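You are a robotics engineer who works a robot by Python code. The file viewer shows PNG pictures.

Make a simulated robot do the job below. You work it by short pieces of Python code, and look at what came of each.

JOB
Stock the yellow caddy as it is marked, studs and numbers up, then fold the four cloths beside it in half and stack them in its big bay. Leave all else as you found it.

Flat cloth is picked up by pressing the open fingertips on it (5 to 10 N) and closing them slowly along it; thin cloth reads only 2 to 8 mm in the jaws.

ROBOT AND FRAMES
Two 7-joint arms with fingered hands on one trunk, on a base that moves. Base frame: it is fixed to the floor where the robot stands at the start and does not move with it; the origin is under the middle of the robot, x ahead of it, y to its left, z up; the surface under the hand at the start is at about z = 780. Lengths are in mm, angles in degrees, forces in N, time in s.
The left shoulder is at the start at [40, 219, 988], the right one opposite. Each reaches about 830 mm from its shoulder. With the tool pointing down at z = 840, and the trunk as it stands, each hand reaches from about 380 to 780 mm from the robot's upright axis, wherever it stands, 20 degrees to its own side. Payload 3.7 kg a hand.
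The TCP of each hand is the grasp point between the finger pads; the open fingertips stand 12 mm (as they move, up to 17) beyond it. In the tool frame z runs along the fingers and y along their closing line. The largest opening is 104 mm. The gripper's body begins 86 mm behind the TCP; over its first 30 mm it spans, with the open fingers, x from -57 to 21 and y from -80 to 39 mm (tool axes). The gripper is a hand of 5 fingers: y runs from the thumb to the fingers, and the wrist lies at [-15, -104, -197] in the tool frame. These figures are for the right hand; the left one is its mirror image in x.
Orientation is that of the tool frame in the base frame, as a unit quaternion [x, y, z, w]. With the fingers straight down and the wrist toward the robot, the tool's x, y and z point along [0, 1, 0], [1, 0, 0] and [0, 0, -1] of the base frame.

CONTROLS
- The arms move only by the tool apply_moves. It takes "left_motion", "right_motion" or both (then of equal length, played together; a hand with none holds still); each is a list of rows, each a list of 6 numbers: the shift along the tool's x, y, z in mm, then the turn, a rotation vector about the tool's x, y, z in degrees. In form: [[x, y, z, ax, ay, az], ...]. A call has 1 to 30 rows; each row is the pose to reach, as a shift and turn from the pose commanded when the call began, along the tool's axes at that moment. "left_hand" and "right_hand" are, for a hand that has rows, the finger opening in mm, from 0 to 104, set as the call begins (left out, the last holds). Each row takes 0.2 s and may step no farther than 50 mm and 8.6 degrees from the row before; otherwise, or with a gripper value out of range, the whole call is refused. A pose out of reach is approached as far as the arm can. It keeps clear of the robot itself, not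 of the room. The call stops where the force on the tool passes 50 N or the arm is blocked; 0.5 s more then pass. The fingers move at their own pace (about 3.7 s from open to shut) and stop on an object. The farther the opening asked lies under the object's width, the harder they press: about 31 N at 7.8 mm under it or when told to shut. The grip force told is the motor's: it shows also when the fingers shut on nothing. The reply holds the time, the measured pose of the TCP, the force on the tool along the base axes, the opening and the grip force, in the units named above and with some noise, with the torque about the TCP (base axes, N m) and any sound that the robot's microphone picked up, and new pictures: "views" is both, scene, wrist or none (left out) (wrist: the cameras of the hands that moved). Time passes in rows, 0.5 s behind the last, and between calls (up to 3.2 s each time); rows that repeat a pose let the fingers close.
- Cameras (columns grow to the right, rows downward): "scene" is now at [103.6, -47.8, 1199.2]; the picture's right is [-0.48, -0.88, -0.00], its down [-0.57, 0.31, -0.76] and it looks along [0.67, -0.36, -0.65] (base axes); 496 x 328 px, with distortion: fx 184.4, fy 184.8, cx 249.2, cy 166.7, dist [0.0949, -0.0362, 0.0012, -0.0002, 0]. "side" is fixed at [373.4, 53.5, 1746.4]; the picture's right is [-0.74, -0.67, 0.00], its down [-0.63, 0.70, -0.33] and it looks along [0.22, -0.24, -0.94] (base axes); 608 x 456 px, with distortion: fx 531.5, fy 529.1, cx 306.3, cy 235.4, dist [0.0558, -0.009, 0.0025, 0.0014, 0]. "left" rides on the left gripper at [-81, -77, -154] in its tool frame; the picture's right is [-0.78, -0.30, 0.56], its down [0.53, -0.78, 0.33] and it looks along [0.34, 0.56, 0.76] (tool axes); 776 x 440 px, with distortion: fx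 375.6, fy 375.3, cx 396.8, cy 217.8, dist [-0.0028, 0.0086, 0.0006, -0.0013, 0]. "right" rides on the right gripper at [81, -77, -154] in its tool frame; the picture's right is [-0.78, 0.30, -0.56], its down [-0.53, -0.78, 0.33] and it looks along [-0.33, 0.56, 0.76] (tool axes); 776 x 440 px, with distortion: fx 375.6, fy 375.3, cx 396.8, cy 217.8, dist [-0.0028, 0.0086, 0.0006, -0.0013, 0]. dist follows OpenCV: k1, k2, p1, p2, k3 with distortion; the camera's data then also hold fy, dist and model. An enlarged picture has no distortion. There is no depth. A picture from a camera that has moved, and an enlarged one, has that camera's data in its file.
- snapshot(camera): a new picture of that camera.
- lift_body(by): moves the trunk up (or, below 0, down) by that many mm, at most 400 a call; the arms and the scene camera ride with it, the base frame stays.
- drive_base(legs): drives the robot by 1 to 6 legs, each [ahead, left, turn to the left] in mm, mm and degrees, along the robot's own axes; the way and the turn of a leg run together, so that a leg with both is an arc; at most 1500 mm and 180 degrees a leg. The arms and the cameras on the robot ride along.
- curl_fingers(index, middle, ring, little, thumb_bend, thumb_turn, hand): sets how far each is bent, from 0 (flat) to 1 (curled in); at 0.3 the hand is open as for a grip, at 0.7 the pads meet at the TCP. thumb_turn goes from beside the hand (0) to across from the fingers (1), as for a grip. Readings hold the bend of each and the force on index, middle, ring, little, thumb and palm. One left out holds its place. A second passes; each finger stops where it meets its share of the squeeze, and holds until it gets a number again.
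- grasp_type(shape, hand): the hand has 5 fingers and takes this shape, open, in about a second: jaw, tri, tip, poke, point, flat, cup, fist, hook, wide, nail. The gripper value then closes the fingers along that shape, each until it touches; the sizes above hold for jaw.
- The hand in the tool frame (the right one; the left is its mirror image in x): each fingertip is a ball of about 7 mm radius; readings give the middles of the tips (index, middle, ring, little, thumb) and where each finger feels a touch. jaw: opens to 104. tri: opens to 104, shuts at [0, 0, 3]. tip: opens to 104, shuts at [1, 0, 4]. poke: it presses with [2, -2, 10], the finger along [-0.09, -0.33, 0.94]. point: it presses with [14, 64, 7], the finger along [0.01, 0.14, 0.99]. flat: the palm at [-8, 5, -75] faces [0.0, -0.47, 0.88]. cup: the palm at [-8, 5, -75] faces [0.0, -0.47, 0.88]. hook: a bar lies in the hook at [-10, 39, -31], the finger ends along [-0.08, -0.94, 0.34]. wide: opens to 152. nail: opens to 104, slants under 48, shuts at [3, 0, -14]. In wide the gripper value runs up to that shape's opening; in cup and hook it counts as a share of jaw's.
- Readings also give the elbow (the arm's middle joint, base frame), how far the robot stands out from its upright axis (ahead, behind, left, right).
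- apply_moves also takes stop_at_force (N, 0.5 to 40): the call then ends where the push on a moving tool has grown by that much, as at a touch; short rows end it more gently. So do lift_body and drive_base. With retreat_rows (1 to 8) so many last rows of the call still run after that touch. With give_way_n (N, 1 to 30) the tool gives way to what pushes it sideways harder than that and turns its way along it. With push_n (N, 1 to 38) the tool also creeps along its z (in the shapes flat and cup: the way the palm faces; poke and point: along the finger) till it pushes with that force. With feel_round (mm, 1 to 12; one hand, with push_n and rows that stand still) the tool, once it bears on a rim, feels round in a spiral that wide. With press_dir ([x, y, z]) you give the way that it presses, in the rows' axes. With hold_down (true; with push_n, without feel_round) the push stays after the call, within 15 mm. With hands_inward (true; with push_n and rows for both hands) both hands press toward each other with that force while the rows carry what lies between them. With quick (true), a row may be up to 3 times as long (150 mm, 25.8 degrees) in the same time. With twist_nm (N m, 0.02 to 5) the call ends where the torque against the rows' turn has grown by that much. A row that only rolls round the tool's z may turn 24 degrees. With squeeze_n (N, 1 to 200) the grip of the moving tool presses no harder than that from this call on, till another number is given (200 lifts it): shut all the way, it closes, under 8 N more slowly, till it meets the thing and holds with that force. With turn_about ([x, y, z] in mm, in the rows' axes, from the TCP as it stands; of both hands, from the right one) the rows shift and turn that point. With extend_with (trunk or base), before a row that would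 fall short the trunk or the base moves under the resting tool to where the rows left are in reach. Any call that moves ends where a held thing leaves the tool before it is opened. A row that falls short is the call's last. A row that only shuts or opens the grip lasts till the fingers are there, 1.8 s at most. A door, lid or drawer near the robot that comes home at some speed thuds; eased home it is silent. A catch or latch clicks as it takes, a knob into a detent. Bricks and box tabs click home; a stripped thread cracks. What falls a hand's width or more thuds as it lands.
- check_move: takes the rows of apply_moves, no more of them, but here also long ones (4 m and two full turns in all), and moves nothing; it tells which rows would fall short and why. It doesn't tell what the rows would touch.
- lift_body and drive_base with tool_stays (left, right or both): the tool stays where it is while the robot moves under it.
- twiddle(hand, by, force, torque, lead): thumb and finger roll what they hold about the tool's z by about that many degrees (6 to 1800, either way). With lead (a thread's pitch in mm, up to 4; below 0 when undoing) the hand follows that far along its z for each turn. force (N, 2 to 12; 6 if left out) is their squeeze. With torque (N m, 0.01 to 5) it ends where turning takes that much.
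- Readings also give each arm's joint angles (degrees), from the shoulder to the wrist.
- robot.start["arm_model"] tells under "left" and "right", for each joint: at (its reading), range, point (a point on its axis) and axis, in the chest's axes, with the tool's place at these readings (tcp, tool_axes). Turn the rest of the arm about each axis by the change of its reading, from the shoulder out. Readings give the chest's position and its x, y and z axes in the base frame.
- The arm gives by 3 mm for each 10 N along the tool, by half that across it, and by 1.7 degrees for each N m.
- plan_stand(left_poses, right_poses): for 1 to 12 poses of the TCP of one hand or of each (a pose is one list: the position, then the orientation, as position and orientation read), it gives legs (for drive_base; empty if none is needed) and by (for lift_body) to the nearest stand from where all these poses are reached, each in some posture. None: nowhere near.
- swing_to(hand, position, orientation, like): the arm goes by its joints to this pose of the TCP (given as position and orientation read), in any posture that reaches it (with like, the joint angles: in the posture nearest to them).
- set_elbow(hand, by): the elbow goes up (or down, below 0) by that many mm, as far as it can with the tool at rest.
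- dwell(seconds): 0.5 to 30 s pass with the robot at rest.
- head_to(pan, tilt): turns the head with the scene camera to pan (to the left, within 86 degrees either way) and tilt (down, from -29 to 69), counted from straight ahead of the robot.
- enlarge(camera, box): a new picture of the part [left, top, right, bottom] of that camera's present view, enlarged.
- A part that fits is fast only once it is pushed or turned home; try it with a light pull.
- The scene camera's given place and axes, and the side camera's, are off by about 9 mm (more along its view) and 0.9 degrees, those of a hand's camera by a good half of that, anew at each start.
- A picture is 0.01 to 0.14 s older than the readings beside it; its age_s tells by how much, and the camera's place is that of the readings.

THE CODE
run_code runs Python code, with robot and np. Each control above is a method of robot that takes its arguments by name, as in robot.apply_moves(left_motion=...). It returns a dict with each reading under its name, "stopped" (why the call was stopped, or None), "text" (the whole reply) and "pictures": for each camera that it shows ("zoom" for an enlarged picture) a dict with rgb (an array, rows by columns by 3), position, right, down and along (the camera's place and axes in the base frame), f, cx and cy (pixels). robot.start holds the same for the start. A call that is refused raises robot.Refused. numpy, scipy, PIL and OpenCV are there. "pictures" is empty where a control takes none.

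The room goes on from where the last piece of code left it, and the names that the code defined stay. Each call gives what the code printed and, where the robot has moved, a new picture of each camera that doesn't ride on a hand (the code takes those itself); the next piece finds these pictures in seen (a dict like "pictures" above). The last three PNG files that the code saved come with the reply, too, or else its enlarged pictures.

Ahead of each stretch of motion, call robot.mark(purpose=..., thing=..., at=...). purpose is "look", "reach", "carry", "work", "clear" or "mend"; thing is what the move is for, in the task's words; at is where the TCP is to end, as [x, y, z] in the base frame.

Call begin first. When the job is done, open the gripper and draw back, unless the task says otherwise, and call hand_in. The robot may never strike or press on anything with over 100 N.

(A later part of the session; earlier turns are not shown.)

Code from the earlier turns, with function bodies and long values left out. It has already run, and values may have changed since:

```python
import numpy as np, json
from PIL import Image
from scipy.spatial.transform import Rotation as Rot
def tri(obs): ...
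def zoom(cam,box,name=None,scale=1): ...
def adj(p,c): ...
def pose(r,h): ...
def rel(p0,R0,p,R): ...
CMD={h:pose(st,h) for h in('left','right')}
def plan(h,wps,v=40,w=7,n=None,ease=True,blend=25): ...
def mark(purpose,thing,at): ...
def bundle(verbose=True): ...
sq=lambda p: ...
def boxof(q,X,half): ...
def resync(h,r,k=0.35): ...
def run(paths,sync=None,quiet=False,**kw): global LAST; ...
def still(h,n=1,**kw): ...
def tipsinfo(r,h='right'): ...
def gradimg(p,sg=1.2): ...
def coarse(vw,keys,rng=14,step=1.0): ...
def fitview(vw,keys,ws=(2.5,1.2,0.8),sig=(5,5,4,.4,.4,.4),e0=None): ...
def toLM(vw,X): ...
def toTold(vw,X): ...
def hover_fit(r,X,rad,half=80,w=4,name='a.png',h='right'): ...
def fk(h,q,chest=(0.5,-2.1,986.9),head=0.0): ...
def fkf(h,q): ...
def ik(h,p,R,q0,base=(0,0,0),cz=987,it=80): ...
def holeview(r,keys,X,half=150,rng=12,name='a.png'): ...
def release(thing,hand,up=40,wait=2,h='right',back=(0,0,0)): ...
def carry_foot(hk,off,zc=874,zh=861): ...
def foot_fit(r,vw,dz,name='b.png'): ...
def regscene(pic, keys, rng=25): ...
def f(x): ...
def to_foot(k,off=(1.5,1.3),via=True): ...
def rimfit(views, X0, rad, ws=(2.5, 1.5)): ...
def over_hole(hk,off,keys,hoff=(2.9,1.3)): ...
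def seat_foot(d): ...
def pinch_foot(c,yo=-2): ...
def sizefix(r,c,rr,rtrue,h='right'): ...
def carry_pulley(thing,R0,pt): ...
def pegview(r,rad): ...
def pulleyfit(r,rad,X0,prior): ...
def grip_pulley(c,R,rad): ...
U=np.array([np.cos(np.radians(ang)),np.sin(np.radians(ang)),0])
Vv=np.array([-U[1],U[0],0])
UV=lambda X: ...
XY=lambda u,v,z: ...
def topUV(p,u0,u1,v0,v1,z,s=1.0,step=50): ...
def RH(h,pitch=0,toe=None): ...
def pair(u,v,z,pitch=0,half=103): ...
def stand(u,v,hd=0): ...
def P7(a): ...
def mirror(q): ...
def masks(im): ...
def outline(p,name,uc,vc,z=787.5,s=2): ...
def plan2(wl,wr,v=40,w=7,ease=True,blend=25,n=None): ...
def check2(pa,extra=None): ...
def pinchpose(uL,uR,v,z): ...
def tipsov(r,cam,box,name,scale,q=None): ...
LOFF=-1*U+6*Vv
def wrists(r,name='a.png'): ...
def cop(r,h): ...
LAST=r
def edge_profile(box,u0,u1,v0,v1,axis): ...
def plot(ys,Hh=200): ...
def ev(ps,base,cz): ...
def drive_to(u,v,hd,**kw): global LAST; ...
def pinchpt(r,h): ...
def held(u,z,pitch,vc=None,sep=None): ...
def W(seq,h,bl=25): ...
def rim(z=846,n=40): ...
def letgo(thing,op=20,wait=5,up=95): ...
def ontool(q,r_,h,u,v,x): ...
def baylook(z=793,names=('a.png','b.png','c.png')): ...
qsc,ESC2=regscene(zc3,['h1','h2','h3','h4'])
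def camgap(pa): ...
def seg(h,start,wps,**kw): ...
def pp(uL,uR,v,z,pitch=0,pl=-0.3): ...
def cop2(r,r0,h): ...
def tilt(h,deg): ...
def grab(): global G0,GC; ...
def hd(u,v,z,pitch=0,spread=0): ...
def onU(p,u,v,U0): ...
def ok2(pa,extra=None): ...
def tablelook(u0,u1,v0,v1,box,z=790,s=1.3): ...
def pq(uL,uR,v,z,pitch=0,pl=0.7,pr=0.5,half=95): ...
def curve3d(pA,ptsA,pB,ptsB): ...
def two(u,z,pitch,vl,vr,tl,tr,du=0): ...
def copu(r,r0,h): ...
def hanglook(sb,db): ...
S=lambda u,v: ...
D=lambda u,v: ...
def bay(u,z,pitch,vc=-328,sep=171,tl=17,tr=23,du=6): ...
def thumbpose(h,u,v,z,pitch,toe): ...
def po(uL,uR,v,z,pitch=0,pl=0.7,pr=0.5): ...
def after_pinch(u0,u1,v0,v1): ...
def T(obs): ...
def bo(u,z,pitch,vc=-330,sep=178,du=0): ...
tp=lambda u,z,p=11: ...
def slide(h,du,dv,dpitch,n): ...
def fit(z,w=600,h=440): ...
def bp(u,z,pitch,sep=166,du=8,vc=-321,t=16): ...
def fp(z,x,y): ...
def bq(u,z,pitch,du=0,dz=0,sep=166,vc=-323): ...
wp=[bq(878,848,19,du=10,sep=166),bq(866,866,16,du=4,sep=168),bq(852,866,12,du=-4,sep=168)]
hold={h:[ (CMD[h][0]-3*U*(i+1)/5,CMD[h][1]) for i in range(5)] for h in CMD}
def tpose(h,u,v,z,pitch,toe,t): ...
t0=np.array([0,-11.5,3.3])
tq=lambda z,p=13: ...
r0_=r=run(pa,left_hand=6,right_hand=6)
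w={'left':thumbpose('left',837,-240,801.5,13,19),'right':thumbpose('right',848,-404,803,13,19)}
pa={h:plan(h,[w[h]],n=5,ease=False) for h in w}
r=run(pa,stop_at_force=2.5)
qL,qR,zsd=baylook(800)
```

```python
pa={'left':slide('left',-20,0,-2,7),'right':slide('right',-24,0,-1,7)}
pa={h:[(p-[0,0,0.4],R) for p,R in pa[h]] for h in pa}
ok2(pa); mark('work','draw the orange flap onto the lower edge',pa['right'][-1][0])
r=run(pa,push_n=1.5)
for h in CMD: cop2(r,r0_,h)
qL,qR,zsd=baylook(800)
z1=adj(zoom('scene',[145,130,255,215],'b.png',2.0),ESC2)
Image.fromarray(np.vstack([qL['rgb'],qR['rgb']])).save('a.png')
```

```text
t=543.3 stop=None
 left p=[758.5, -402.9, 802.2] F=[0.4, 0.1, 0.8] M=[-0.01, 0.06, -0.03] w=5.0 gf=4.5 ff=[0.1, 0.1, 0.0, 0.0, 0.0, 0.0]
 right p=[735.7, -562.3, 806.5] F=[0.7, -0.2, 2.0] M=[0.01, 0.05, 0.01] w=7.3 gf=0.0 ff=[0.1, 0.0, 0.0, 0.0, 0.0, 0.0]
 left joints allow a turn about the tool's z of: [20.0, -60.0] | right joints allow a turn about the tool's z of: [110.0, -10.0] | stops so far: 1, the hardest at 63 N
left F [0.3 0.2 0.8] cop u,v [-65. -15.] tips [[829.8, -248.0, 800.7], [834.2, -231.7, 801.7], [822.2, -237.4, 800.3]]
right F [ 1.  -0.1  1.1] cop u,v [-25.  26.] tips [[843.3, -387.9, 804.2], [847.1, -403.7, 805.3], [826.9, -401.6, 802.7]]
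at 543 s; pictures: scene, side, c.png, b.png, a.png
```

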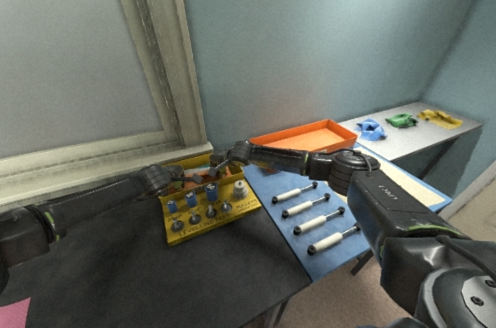

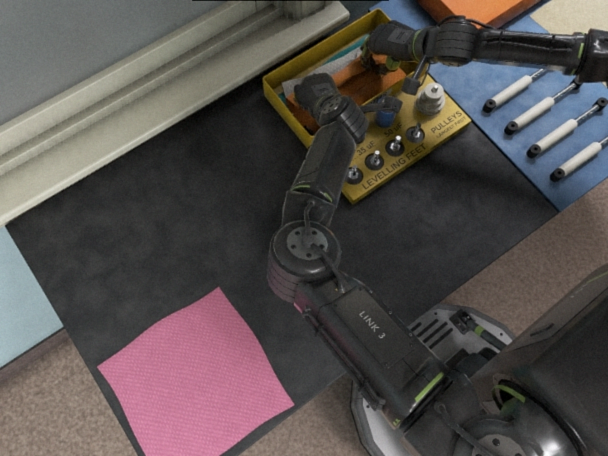

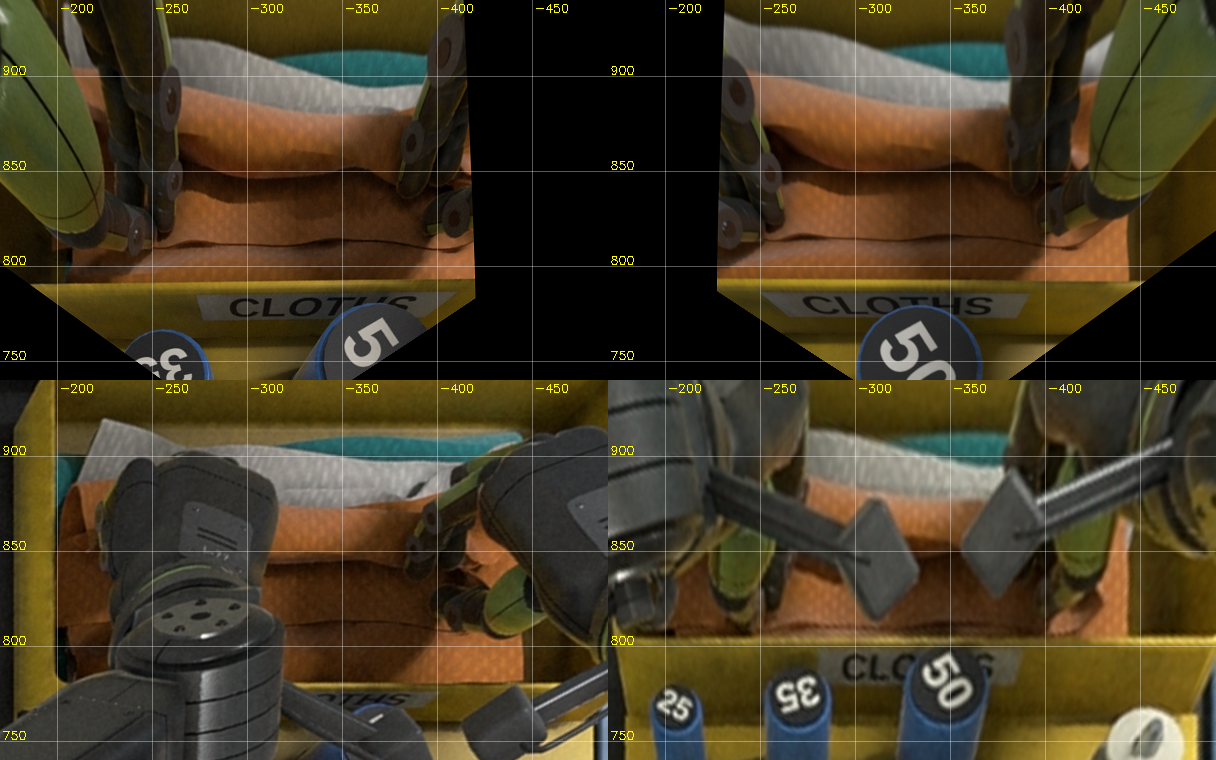

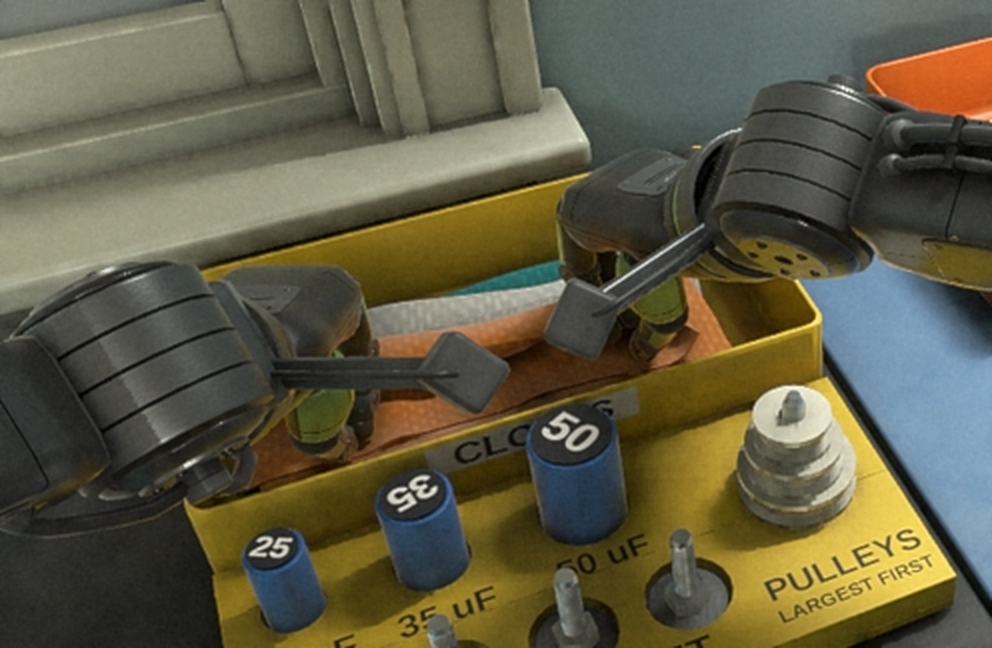

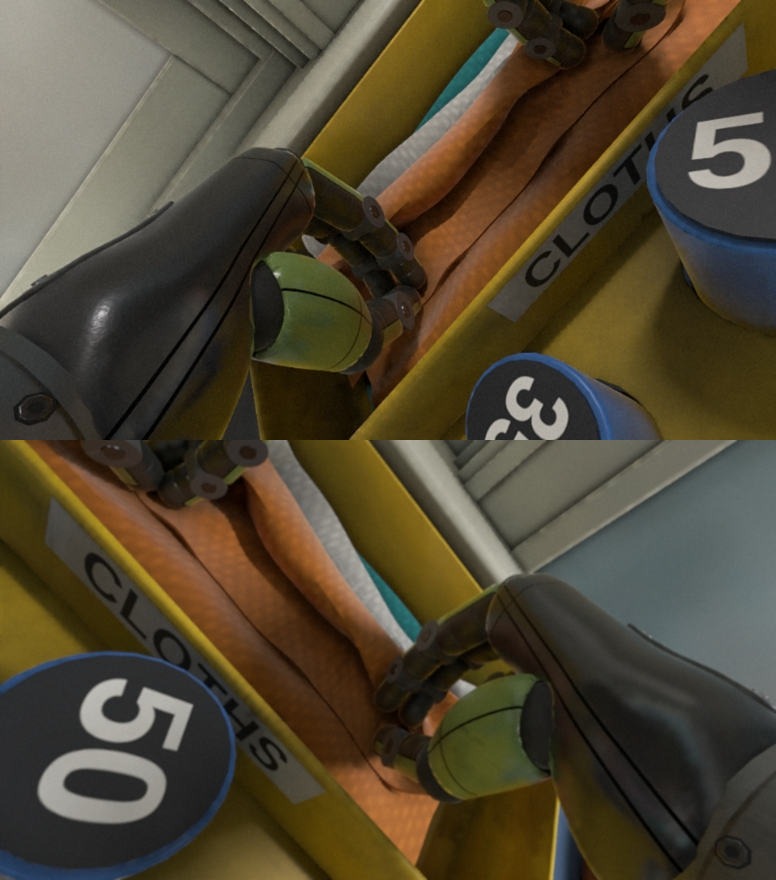

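```python
def spread(h,o0,o1,du,dpitch,n,dv=0,extra=1):
    p,R=CMD[h]; t0_=np.array(LAST[h+'_fingertips'][4]); tp0=p+R.apply(t0_); t1=np.array([0.2,-(o1/2+7.8),3.0]); out=[]
    for i in range(n+extra):
        a=min(1,(i+1)/n); Rn=Rot.from_rotvec(-np.radians(dpitch*a)*Vv)*R; t=t0_+a*(t1-t0_)
        out.append((tp0+a*(du*U+dv*Vv)-Rn.apply(t),Rn))
    return out
pa={'left':spread('left',6,44,-15,-2,7,dv=3),'right':spread('right',6,44,-15,-3,7,dv=-3)}
print([UV(pa[h][-1][0]).round(1) for h in pa],[UV(CMD[h][0]).round(1) for h in pa]); camgap({h:pa[h][::3] for h in pa})
ok2(pa); mark('work','spread the top half of the orange cloth flat',pa['right'][-1][0])
r=run(pa,push_n=1.5,left_hand=44,right_hand=44)
for h in CMD: cop2(r,r0_,h)
qL,qR,zsd=baylook(802)
z1=adj(zoom('scene',[145,130,255,215],'b.png',2.0),ESC2)
Image.fromarray(np.vstack([qL['rgb'],qR['rgb']])).save('a.png')
```

```text
[array([ 834.5, -244.3,  807.7]), array([ 839.3, -395.2,  810.1])] [array([ 825.2, -238.2,  802.2]), array([ 835.7, -398.8,  806.5])]
[(48, 147, 140), (44, 143, 137), (40, 138, 134)]
t=545.6 stop=None
 left p=[767.0, -410.1, 807.5] F=[0.5, 0.0, 0.4] M=[-0.01, 0.06, -0.01] w=41.9 gf=0.1 ff=[0.0, 0.0, 0.1, 0.0, 0.0, 0.0]
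 right p=[739.3, -559.0, 810.8] F=[-0.1, -0.1, 0.6] M=[0.0, 0.03, 0.0] w=21.8 gf=0.4 ff=[0.1, 0.0, 0.0, 0.0, 0.0, 0.1]
 left joints allow a turn about the tool's z of: [10.0, -50.0] | right joints allow a turn about the tool's z of: [110.0, -60.0] | stops so far: 1, the hardest at 63 N
left F [0.4 0.1 0.4] cop u,v [-133.  -28.] tips [[858.7, -261.5, 807.9], [865.8, -243.8, 808.3], [808.2, -234.0, 799.7]]
right F [ 0.2 -0.2 -0.3] cop u,v [-10. -78.] tips [[850.3, -381.5, 807.9], [856.1, -398.4, 810.5], [820.8, -401.0, 805.1]]
at 546 s; pictures: scene, side, c.png, b.png, a.png
```

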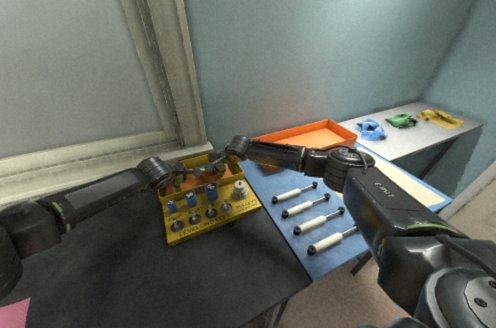

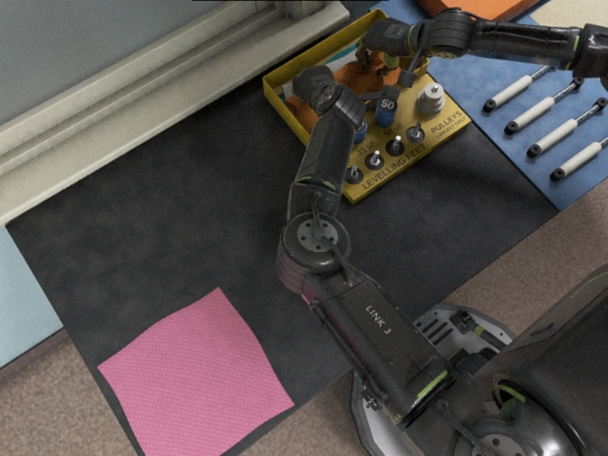

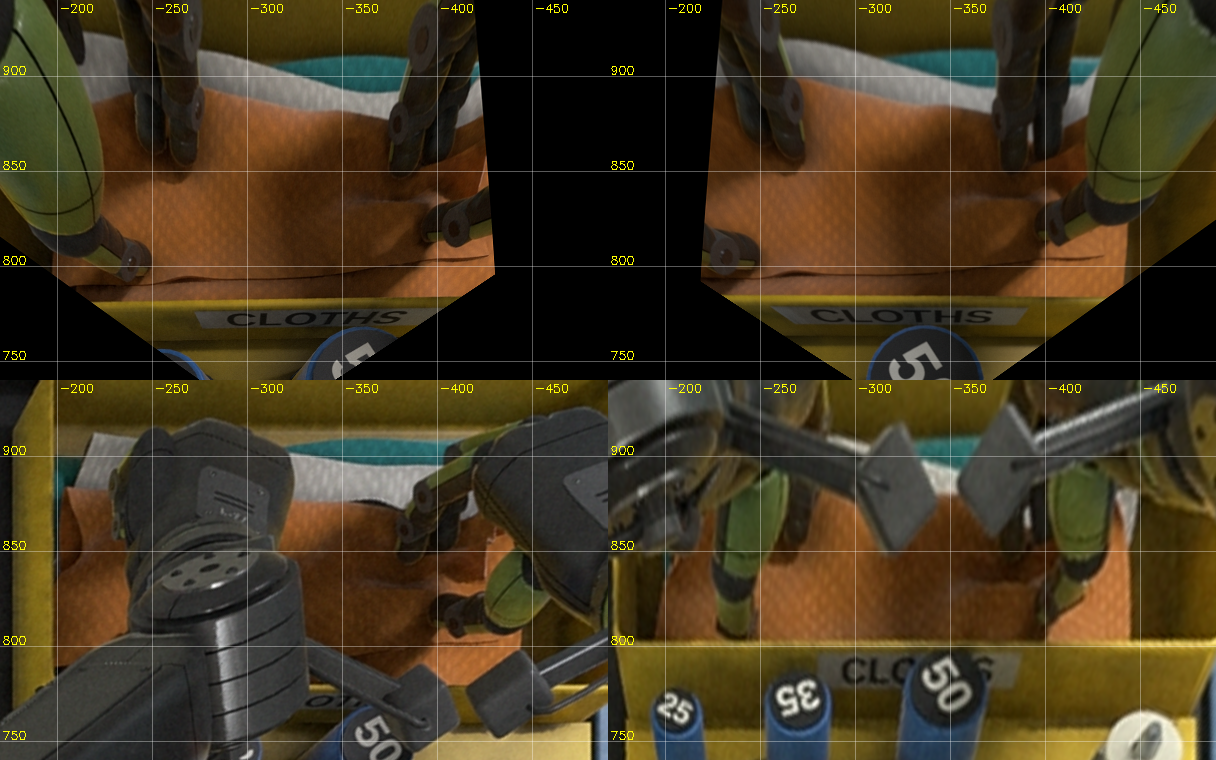

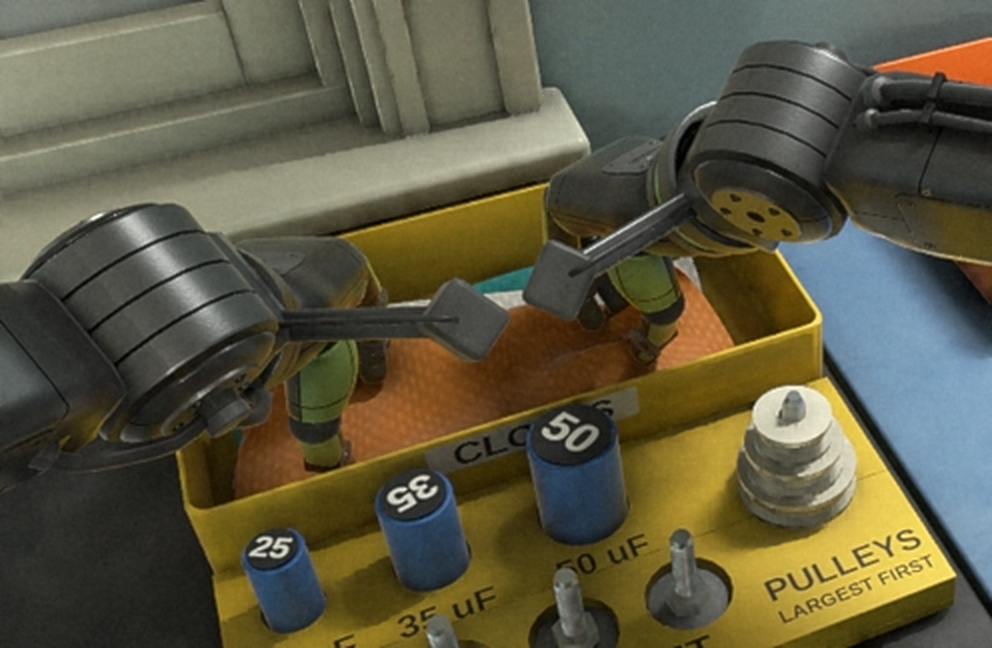

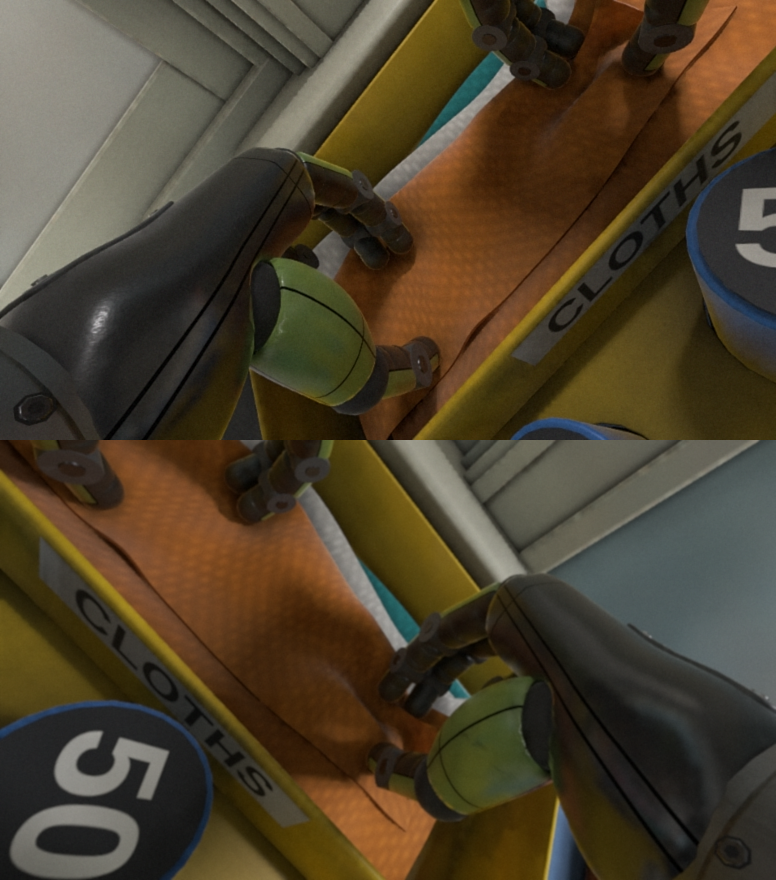

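```python
s_=robot.snapshot(camera='right'); print([(k,s_[k]) for k in s_ if k.startswith(('right_','left_')) and ('width' in k or 'tips' in k or 'ft_' in k)])
za=adj(zoom('scene',[162,165,192,195]),ESC2); zb=adj(zoom('scene',[205,152,237,184]),ESC2)
zg=sq(zoom('side',[262,70,332,140])); zh=sq(zoom('side',[345,25,415,95]))
zd=zoom('left',[500,0,776,160]); ze=zoom('right',[270,200,480,420])
Image.fromarray(np.vstack([np.hstack([fit(za),fit(zb)]),np.hstack([fit(zg),fit(zh)])])).save('a.png')
Image.fromarray(np.hstack([fit(zd),fit(ze)])).save('b.png')
```

```text
[]
at 546 s; pictures: a.png, b.png
```

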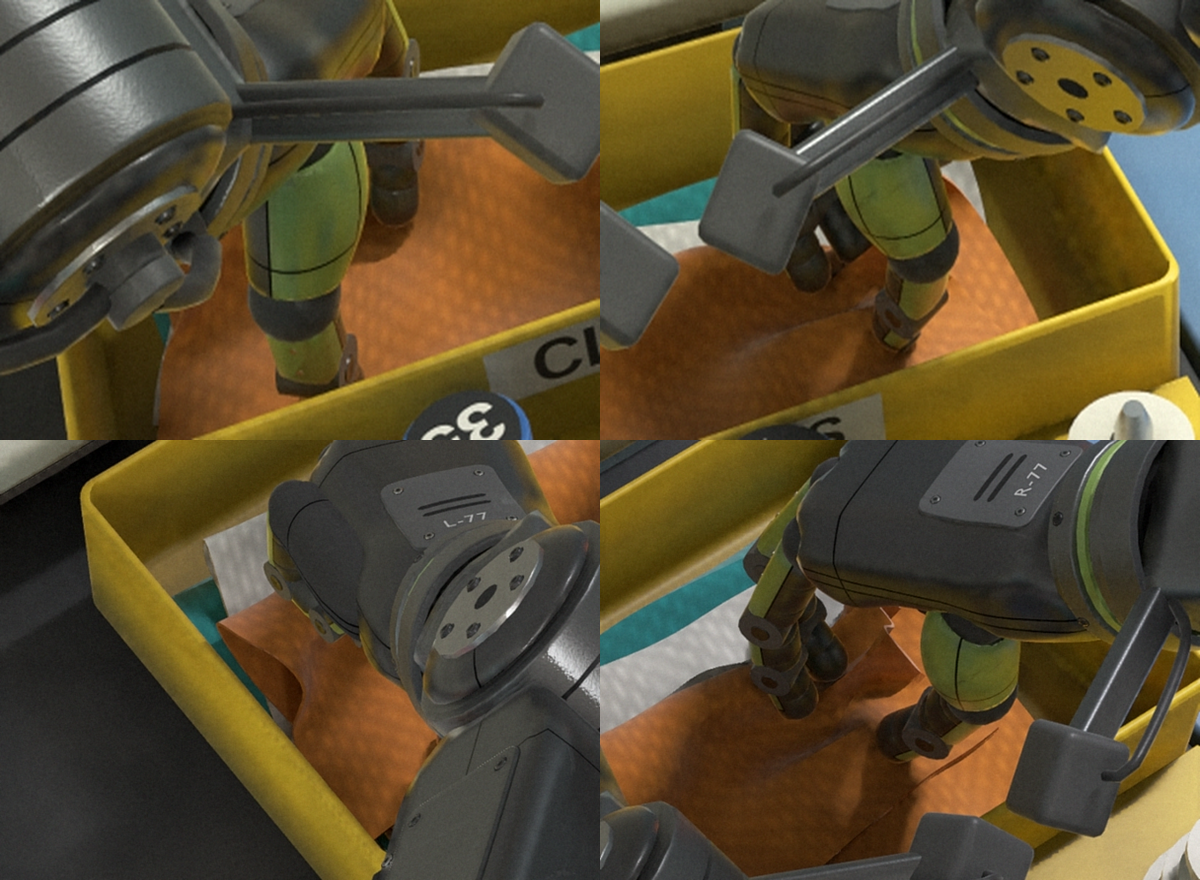

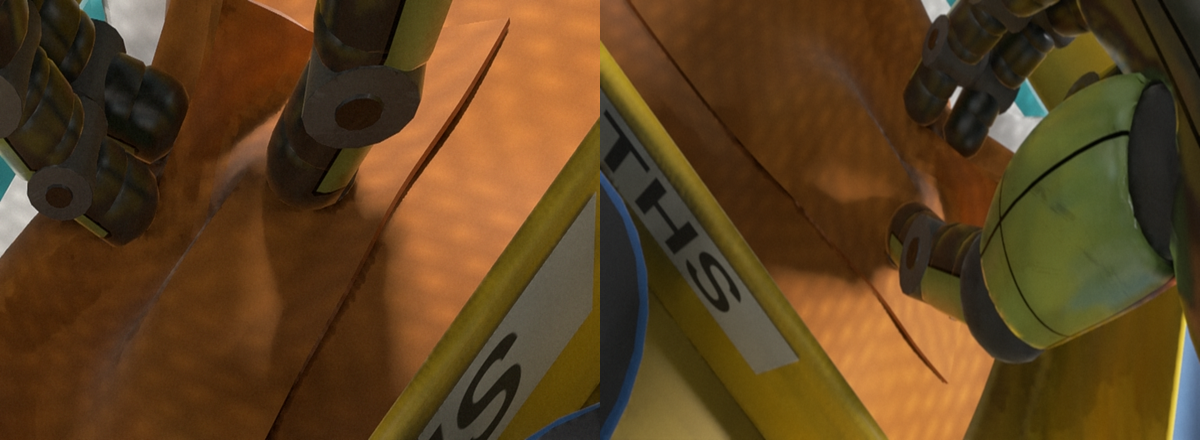

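```python
pa={'left':spread('left',42,66,-7,-1,7,dv=9),'right':spread('right',22,66,-14,-1,7,dv=-10)}
pa['right']=[(p-[0,0,1.5],R) for p,R in pa['right']]
print([UV(pa[h][-1][0]).round(1) for h in pa],[UV(CMD[h][0]).round(1) for h in pa]); camgap({h:pa[h][::3] for h in pa})
ok2(pa); mark('work','spread the top half of the orange cloth flat',pa['right'][-1][0])
r=run(pa,push_n=1.5,left_hand=66,right_hand=66)
for h in CMD: cop2(r,r0_,h)
qL,qR,zsd=baylook(802)
z1=adj(zoom('scene',[145,130,255,215],'b.png',2.0),ESC2)
Image.fromarray(np.vstack([qL['rgb'],qR['rgb']])).save('a.png')
```

```text
[array([ 839. , -238.4,  807.9]), array([ 844.7, -397.9,  811.9])] [array([ 835. , -243.5,  807.5]), array([ 838.5, -394.9,  810.8])]
[(42, 140, 136), (45, 143, 139), (49, 147, 142)]
t=547.9 stop=None
 left p=[771.7, -407.0, 805.8] F=[0.5, -0.1, 0.6] M=[0.01, 0.06, -0.01] w=28.7 gf=1.3 ff=[0.1, 0.0, 0.0, 0.0, 0.0, 0.1]
 right p=[745.4, -563.3, 811.1] F=[-0.2, 0.2, 1.2] M=[-0.02, -0.07, -0.03] w=39.9 gf=1.5 ff=[0.0, 0.1, 0.1, 0.0, 0.1, 0.1]
 left joints allow a turn about the tool's z of: [10.0, -50.0] | right joints allow a turn about the tool's z of: [100.0, -60.0] | stops so far: 1, the hardest at 63 N
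left F [ 0.4 -0.   0.6] cop u,v [-96.  16.] tips [[853.5, -253.7, 803.1], [860.2, -237.1, 805.8], [818.0, -232.9, 801.2]]
right F [0.1 0.1 0.3] cop u,v [356.  71.] tips [[869.2, -381.5, 810.3], [872.2, -398.6, 811.6], [821.7, -405.0, 805.1]]
at 548 s; pictures: scene, side, c.png, b.png, a.png
```

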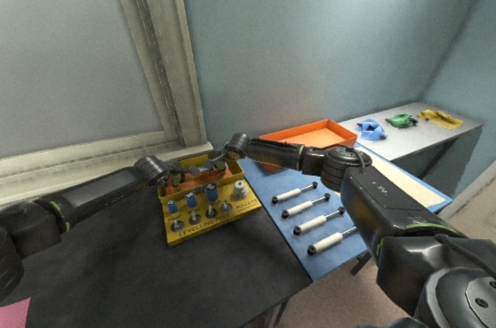

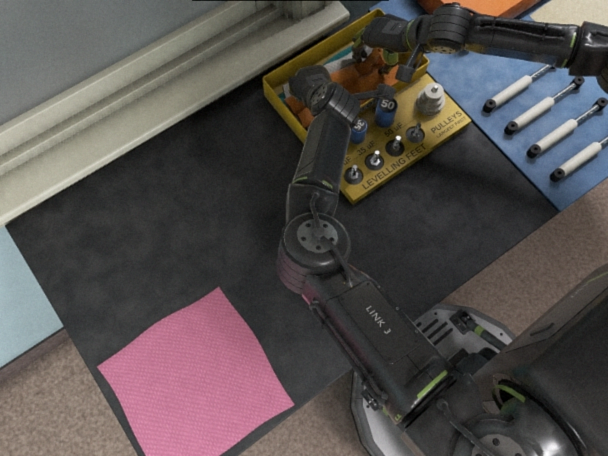

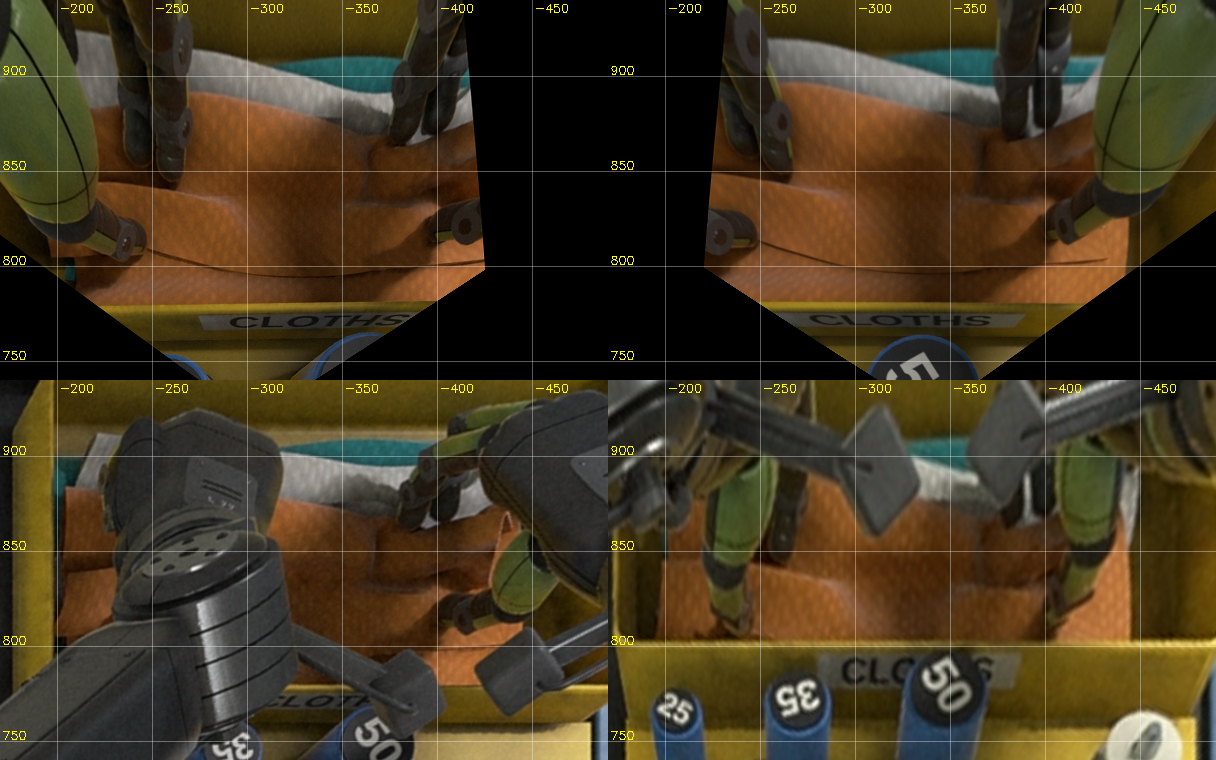

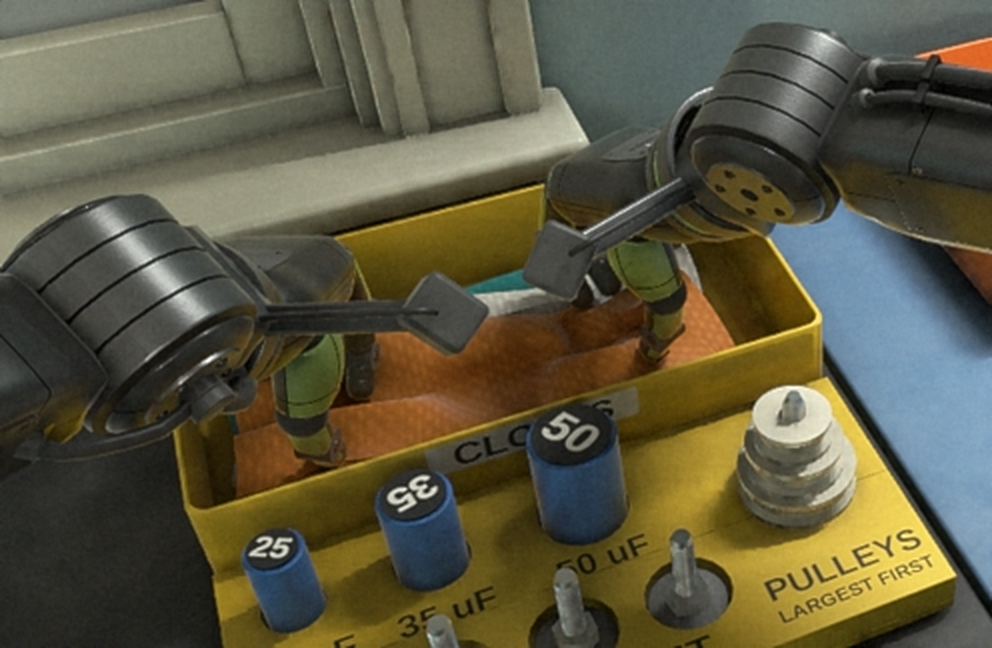

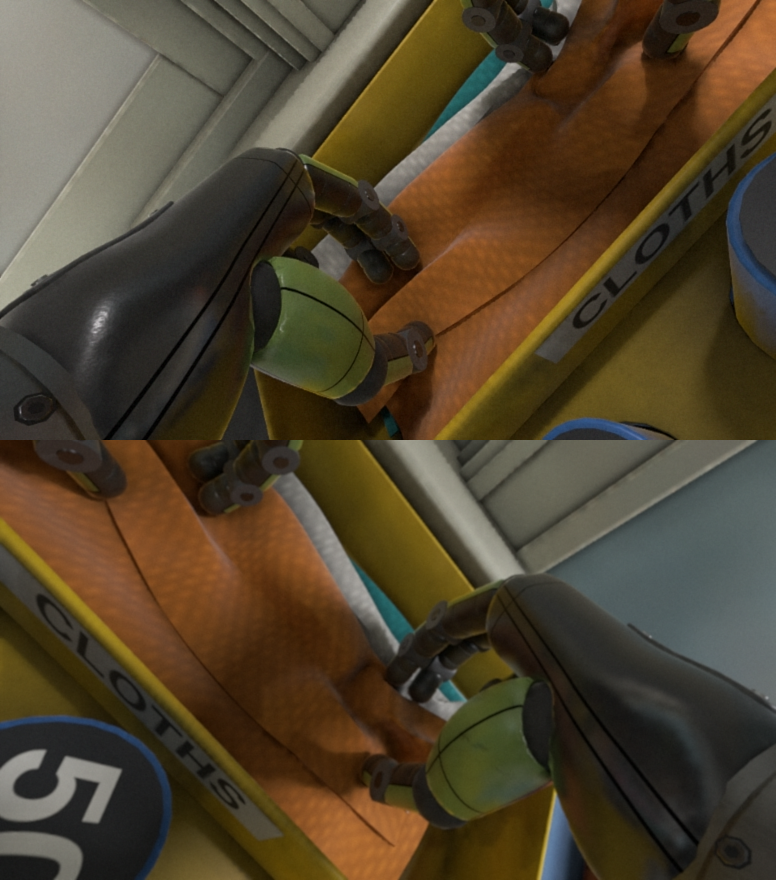

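```python
pL,RL=pose(LAST,'left'); print('TCP',UV(pL-LOFF))
for nm,a,b in[('ring',(358,372),(303,424)),('green top',(280,305),(312,345)),('tip joint',(415,352),(322,450))]:
    X,res=tri([(qL,*a),(z1,b[0]/2,b[1]/2)]); print(nm,UV(X).round(),res,'tool',RL.inv().apply(X+LOFF-pL).round())
print(LAST['left_fingertips'],LAST['right_fingertips'],LAST['left_bend'],LAST['right_bend'])
def pitch_of(h):
    z=CMD[h][1].apply([0,0,1]); return np.degrees(np.arctan2(z@U,-z[2])), np.degrees(np.arctan2(z@Vv,-z[2]))
print(pitch_of('left'),pitch_of('right'))
```

```text
TCP [ 839.95 -245.45  805.8 ]
ring [ 793. -233.  846.] [1.2, 1.2] tool [ -2. -42. -46.]
green top [ 795. -248.  888.] [1.0, 1.0] tool [-13. -30. -88.]
tip joint [ 807. -237.  811.] [1.1, 1.1] tool [ -3. -33.  -9.]
[[-8.8, 17.9, 4.7], [9.2, 19.1, 3.0], [24.7, -7.5, -60.1], [37.7, -6.9, -66.1], [-0.9, -22.3, 1.6]] [[7.9, 27.5, 4.2], [-9.3, 24.9, 3.4], [-25.0, -7.2, -62.1], [-36.3, -7.1, -67.9], [1.1, -25.3, 2.5]] [0.62, 0.61, 0.98, 0.99, 0.58, 1.0] [0.55, 0.56, 1.0, 1.0, 0.55, 1.0]
(np.float64(8.12299808725786), np.float64(-0.0387621197653979)) (np.float64(8.307669175279727), np.float64(-0.2406587796194267))
at 548 s; pictures: none, as the robot has not moved
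```

```python
wp=[{h:(CMD[h][0]+[0,0,22],CMD[h][1]) for h in CMD},bq(846,868,13,du=-2,sep=168,vc=-321)]
pa=plan2([w['left'] for w in wp],[w['right'] for w in wp],v=22,blend=10,n=6)
ok2(pa); camgap(pa); mark('clear','orange cloth',wp[-1]['right'][0])
r0_=r=run(pa)
qL,qR,zsd=baylook(803)
z1=adj(zoom('scene',[145,130,255,215],'b.png',2.0),ESC2)
Image.fromarray(np.vstack([qL['rgb'],qR['rgb']])).save('a.png')
```

```text
[(49, 147, 141), (49, 147, 141), (50, 148, 142), (51, 149, 145), (52, 150, 146), (52, 150, 147)]
t=550.0 stop=None
 left p=[778.6, -398.7, 867.7] F=[0.3, 0.1, 0.0] M=[-0.02, 0.04, -0.02] w=62.7 gf=0.0 ff=[0.1, 0.0, 0.1, 0.0, 0.1, 0.0]
 right p=[746.5, -569.6, 867.8] F=[-0.2, 0.2, 0.9] M=[-0.03, 0.05, -0.03] w=64.4 gf=0.1 ff=[0.0, 0.0, 0.0, 0.0, 0.0, 0.0]
 left joints allow a turn about the tool's z of: [20.0, -60.0] | right joints allow a turn about the tool's z of: [110.0, -70.0] | stops so far: 1, the hardest at 63 N
at 550 s; pictures: scene, side, c.png, b.png, a.png
```

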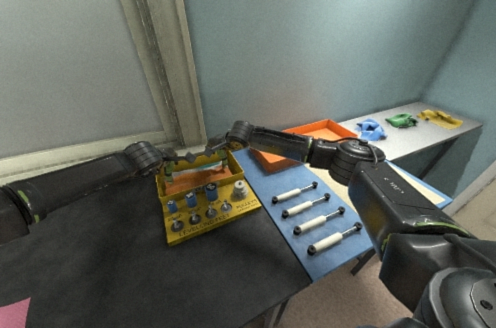

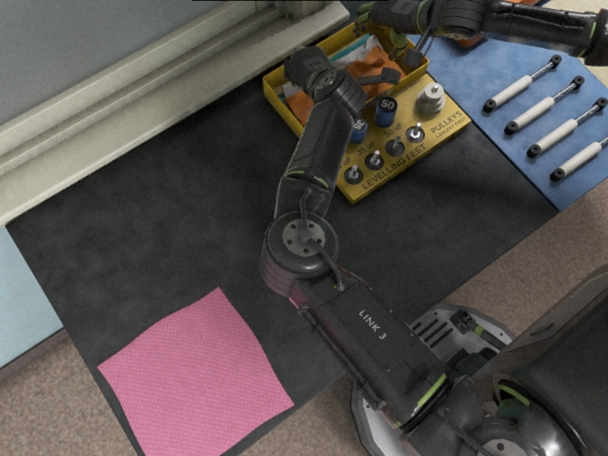

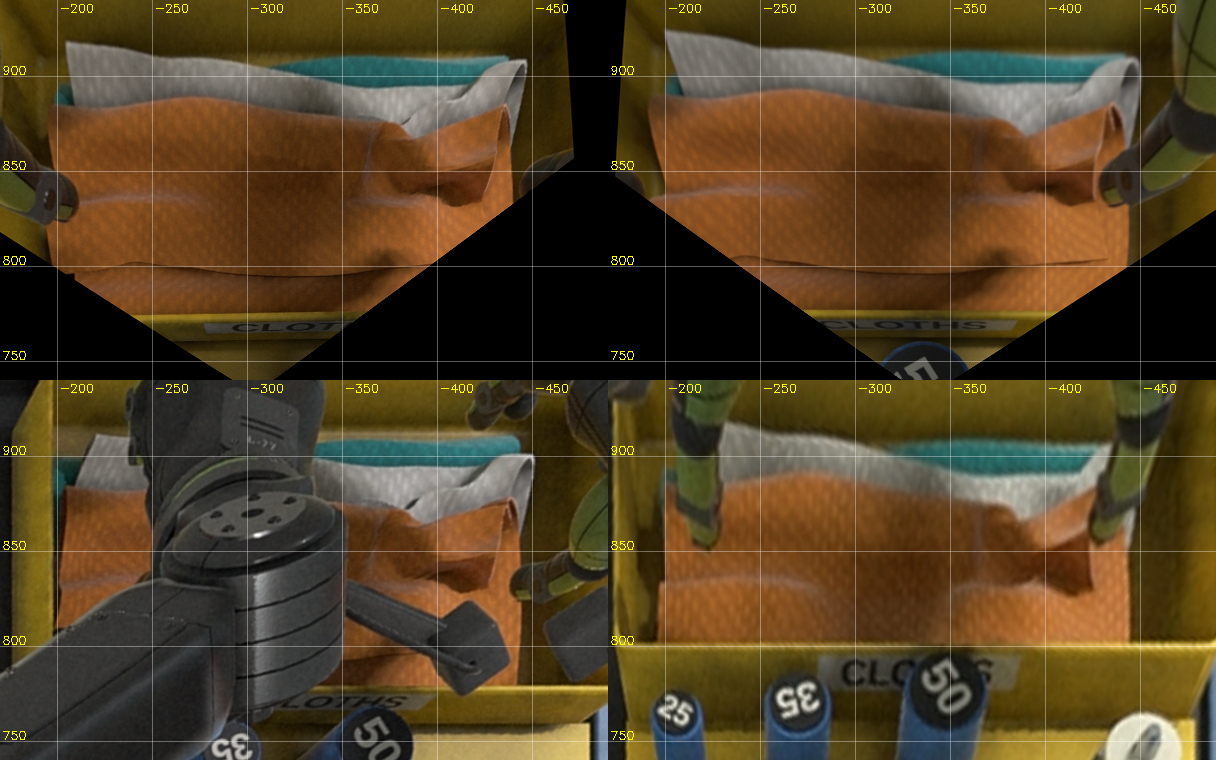

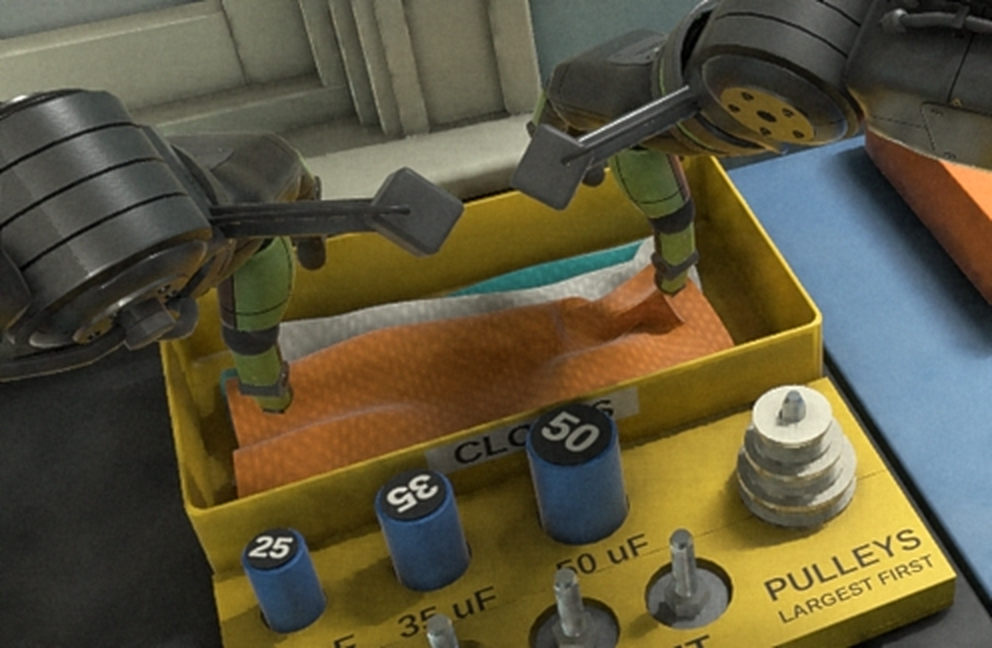

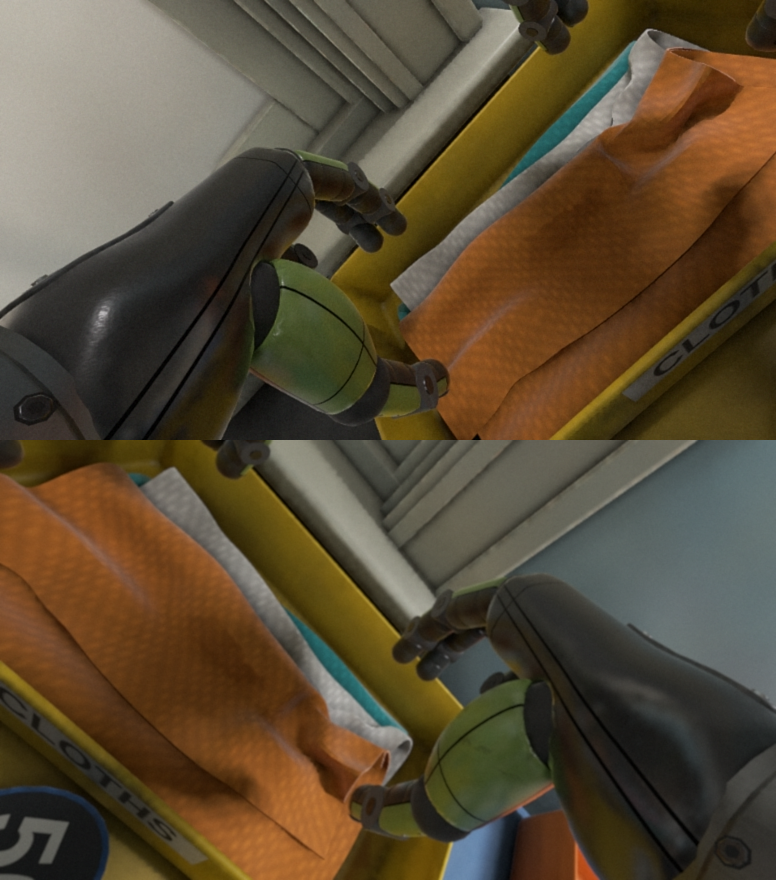

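```python
def cam_at(h,p,R):
    s=1 if h=='right' else -1
    o=p+R.apply([81*s,-77,-154]); rt=R.apply([-0.78,0.30*s,-0.56*s]); dn=R.apply([-0.53*s,-0.78,0.33]); al=R.apply([-0.33*s,0.56,0.76])
    return o,rt,dn,al
def seen_px(h,p,R,X):
    o,rt,dn,al=cam_at(h,p,R); d=X-o; return round(396.8+375.6*(d@rt)/(d@al)),round(217.8+375.3*(d@dn)/(d@al))
for u,z,pt in[(845,930,0),(845,960,0),(835,960,-3),(830,950,0),(850,990,2)]:
    w=bq(u,z,pt,sep=180,vc=-321)
    print(u,z,pt,'cam',UV(cam_at('left',*w['left'])[0]).round(),[[seen_px(h,*w[h],XY(764,v,795)) for v in(-205,-320,-440)] for h in w], robot.check_move(**{h+'_motion':[[float(x) for x in rel(*CMD[h],*w[h])]] for h in w})['text'][:21])
```

```text
845 930 0 cam [ 748. -282. 1084.] [[(556, 436), (698, 315), (874, 164)], [(-67, 181), (100, 324), (248, 449)]] every row is in reach
845 960 0 cam [ 748. -282. 1114.] [[(566, 431), (695, 321), (854, 186)], [(-49, 201), (102, 329), (237, 443)]] every row is in reach
835 960 -3 cam [ 746. -282. 1119.] [[(547, 407), (668, 300), (815, 172)], [(-10, 186), (129, 308), (255, 418)]] every row is in reach
830 950 0 cam [ 733. -282. 1104.] [[(546, 413), (673, 301), (828, 166)], [(-24, 181), (124, 309), (257, 425)]] every row is in reach
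850 990 2 cam [ 747. -282. 1141.] [[(586, 443), (711, 339), (862, 213)], [(-57, 226), (87, 346), (216, 454)]] every row is in reach
at 550 s; pictures: scene, side
```

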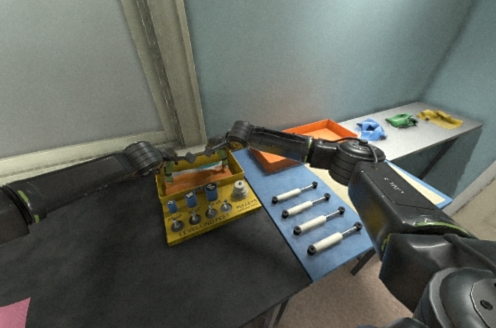

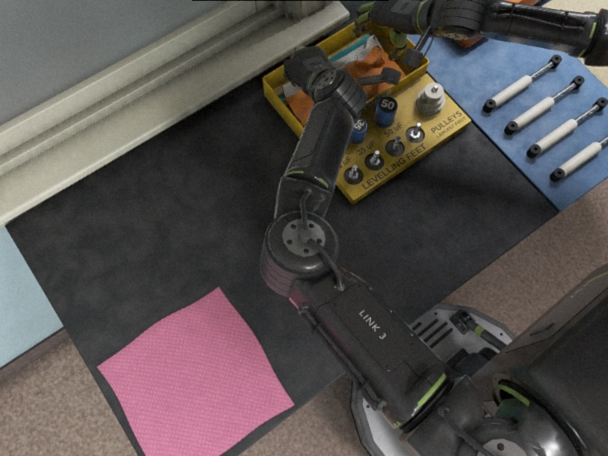

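```python
w=bq(843,935,-1,sep=180,vc=-321)
pa=plan2([w['left']],[w['right']],v=25)
ok2(pa); camgap(pa); mark('look','edges of the orange cloth',w['right'][0])
r0_=r=run(pa)
qL,qR,zsd=baylook(798)
zL=zoom('left',[480,200,776,440]); zR=zoom('right',[0,200,296,440])
Image.fromarray(np.hstack([fit(zL),fit(zR)])).save('b.png')
Image.fromarray(np.vstack([qL['rgb'],qR['rgb']])).save('a.png')
```

```text
[(55, 152, 149), (57, 155, 152), (61, 157, 155), (63, 159, 158), (64, 160, 159)]
t=551.6 stop=None
 left p=[777.9, -393.9, 935.1] F=[0.3, 0.1, 0.0] M=[-0.02, 0.04, -0.01] w=62.7 gf=0.1 ff=[0.0, 0.0, 0.0, 0.0, 0.0, 0.0]
 right p=[742.2, -573.7, 935.4] F=[-0.3, 0.0, 0.8] M=[-0.01, 0.01, -0.02] w=64.7 gf=0.1 ff=[0.1, 0.0, 0.0, 0.0, 0.0, 0.1]
 left joints allow a turn about the tool's z of: [10.0, -40.0] | right joints allow a turn about the tool's z of: [90.0, -50.0] | stops so far: 1, the hardest at 63 N
at 552 s; pictures: scene, side, c.png, b.png, a.png
```

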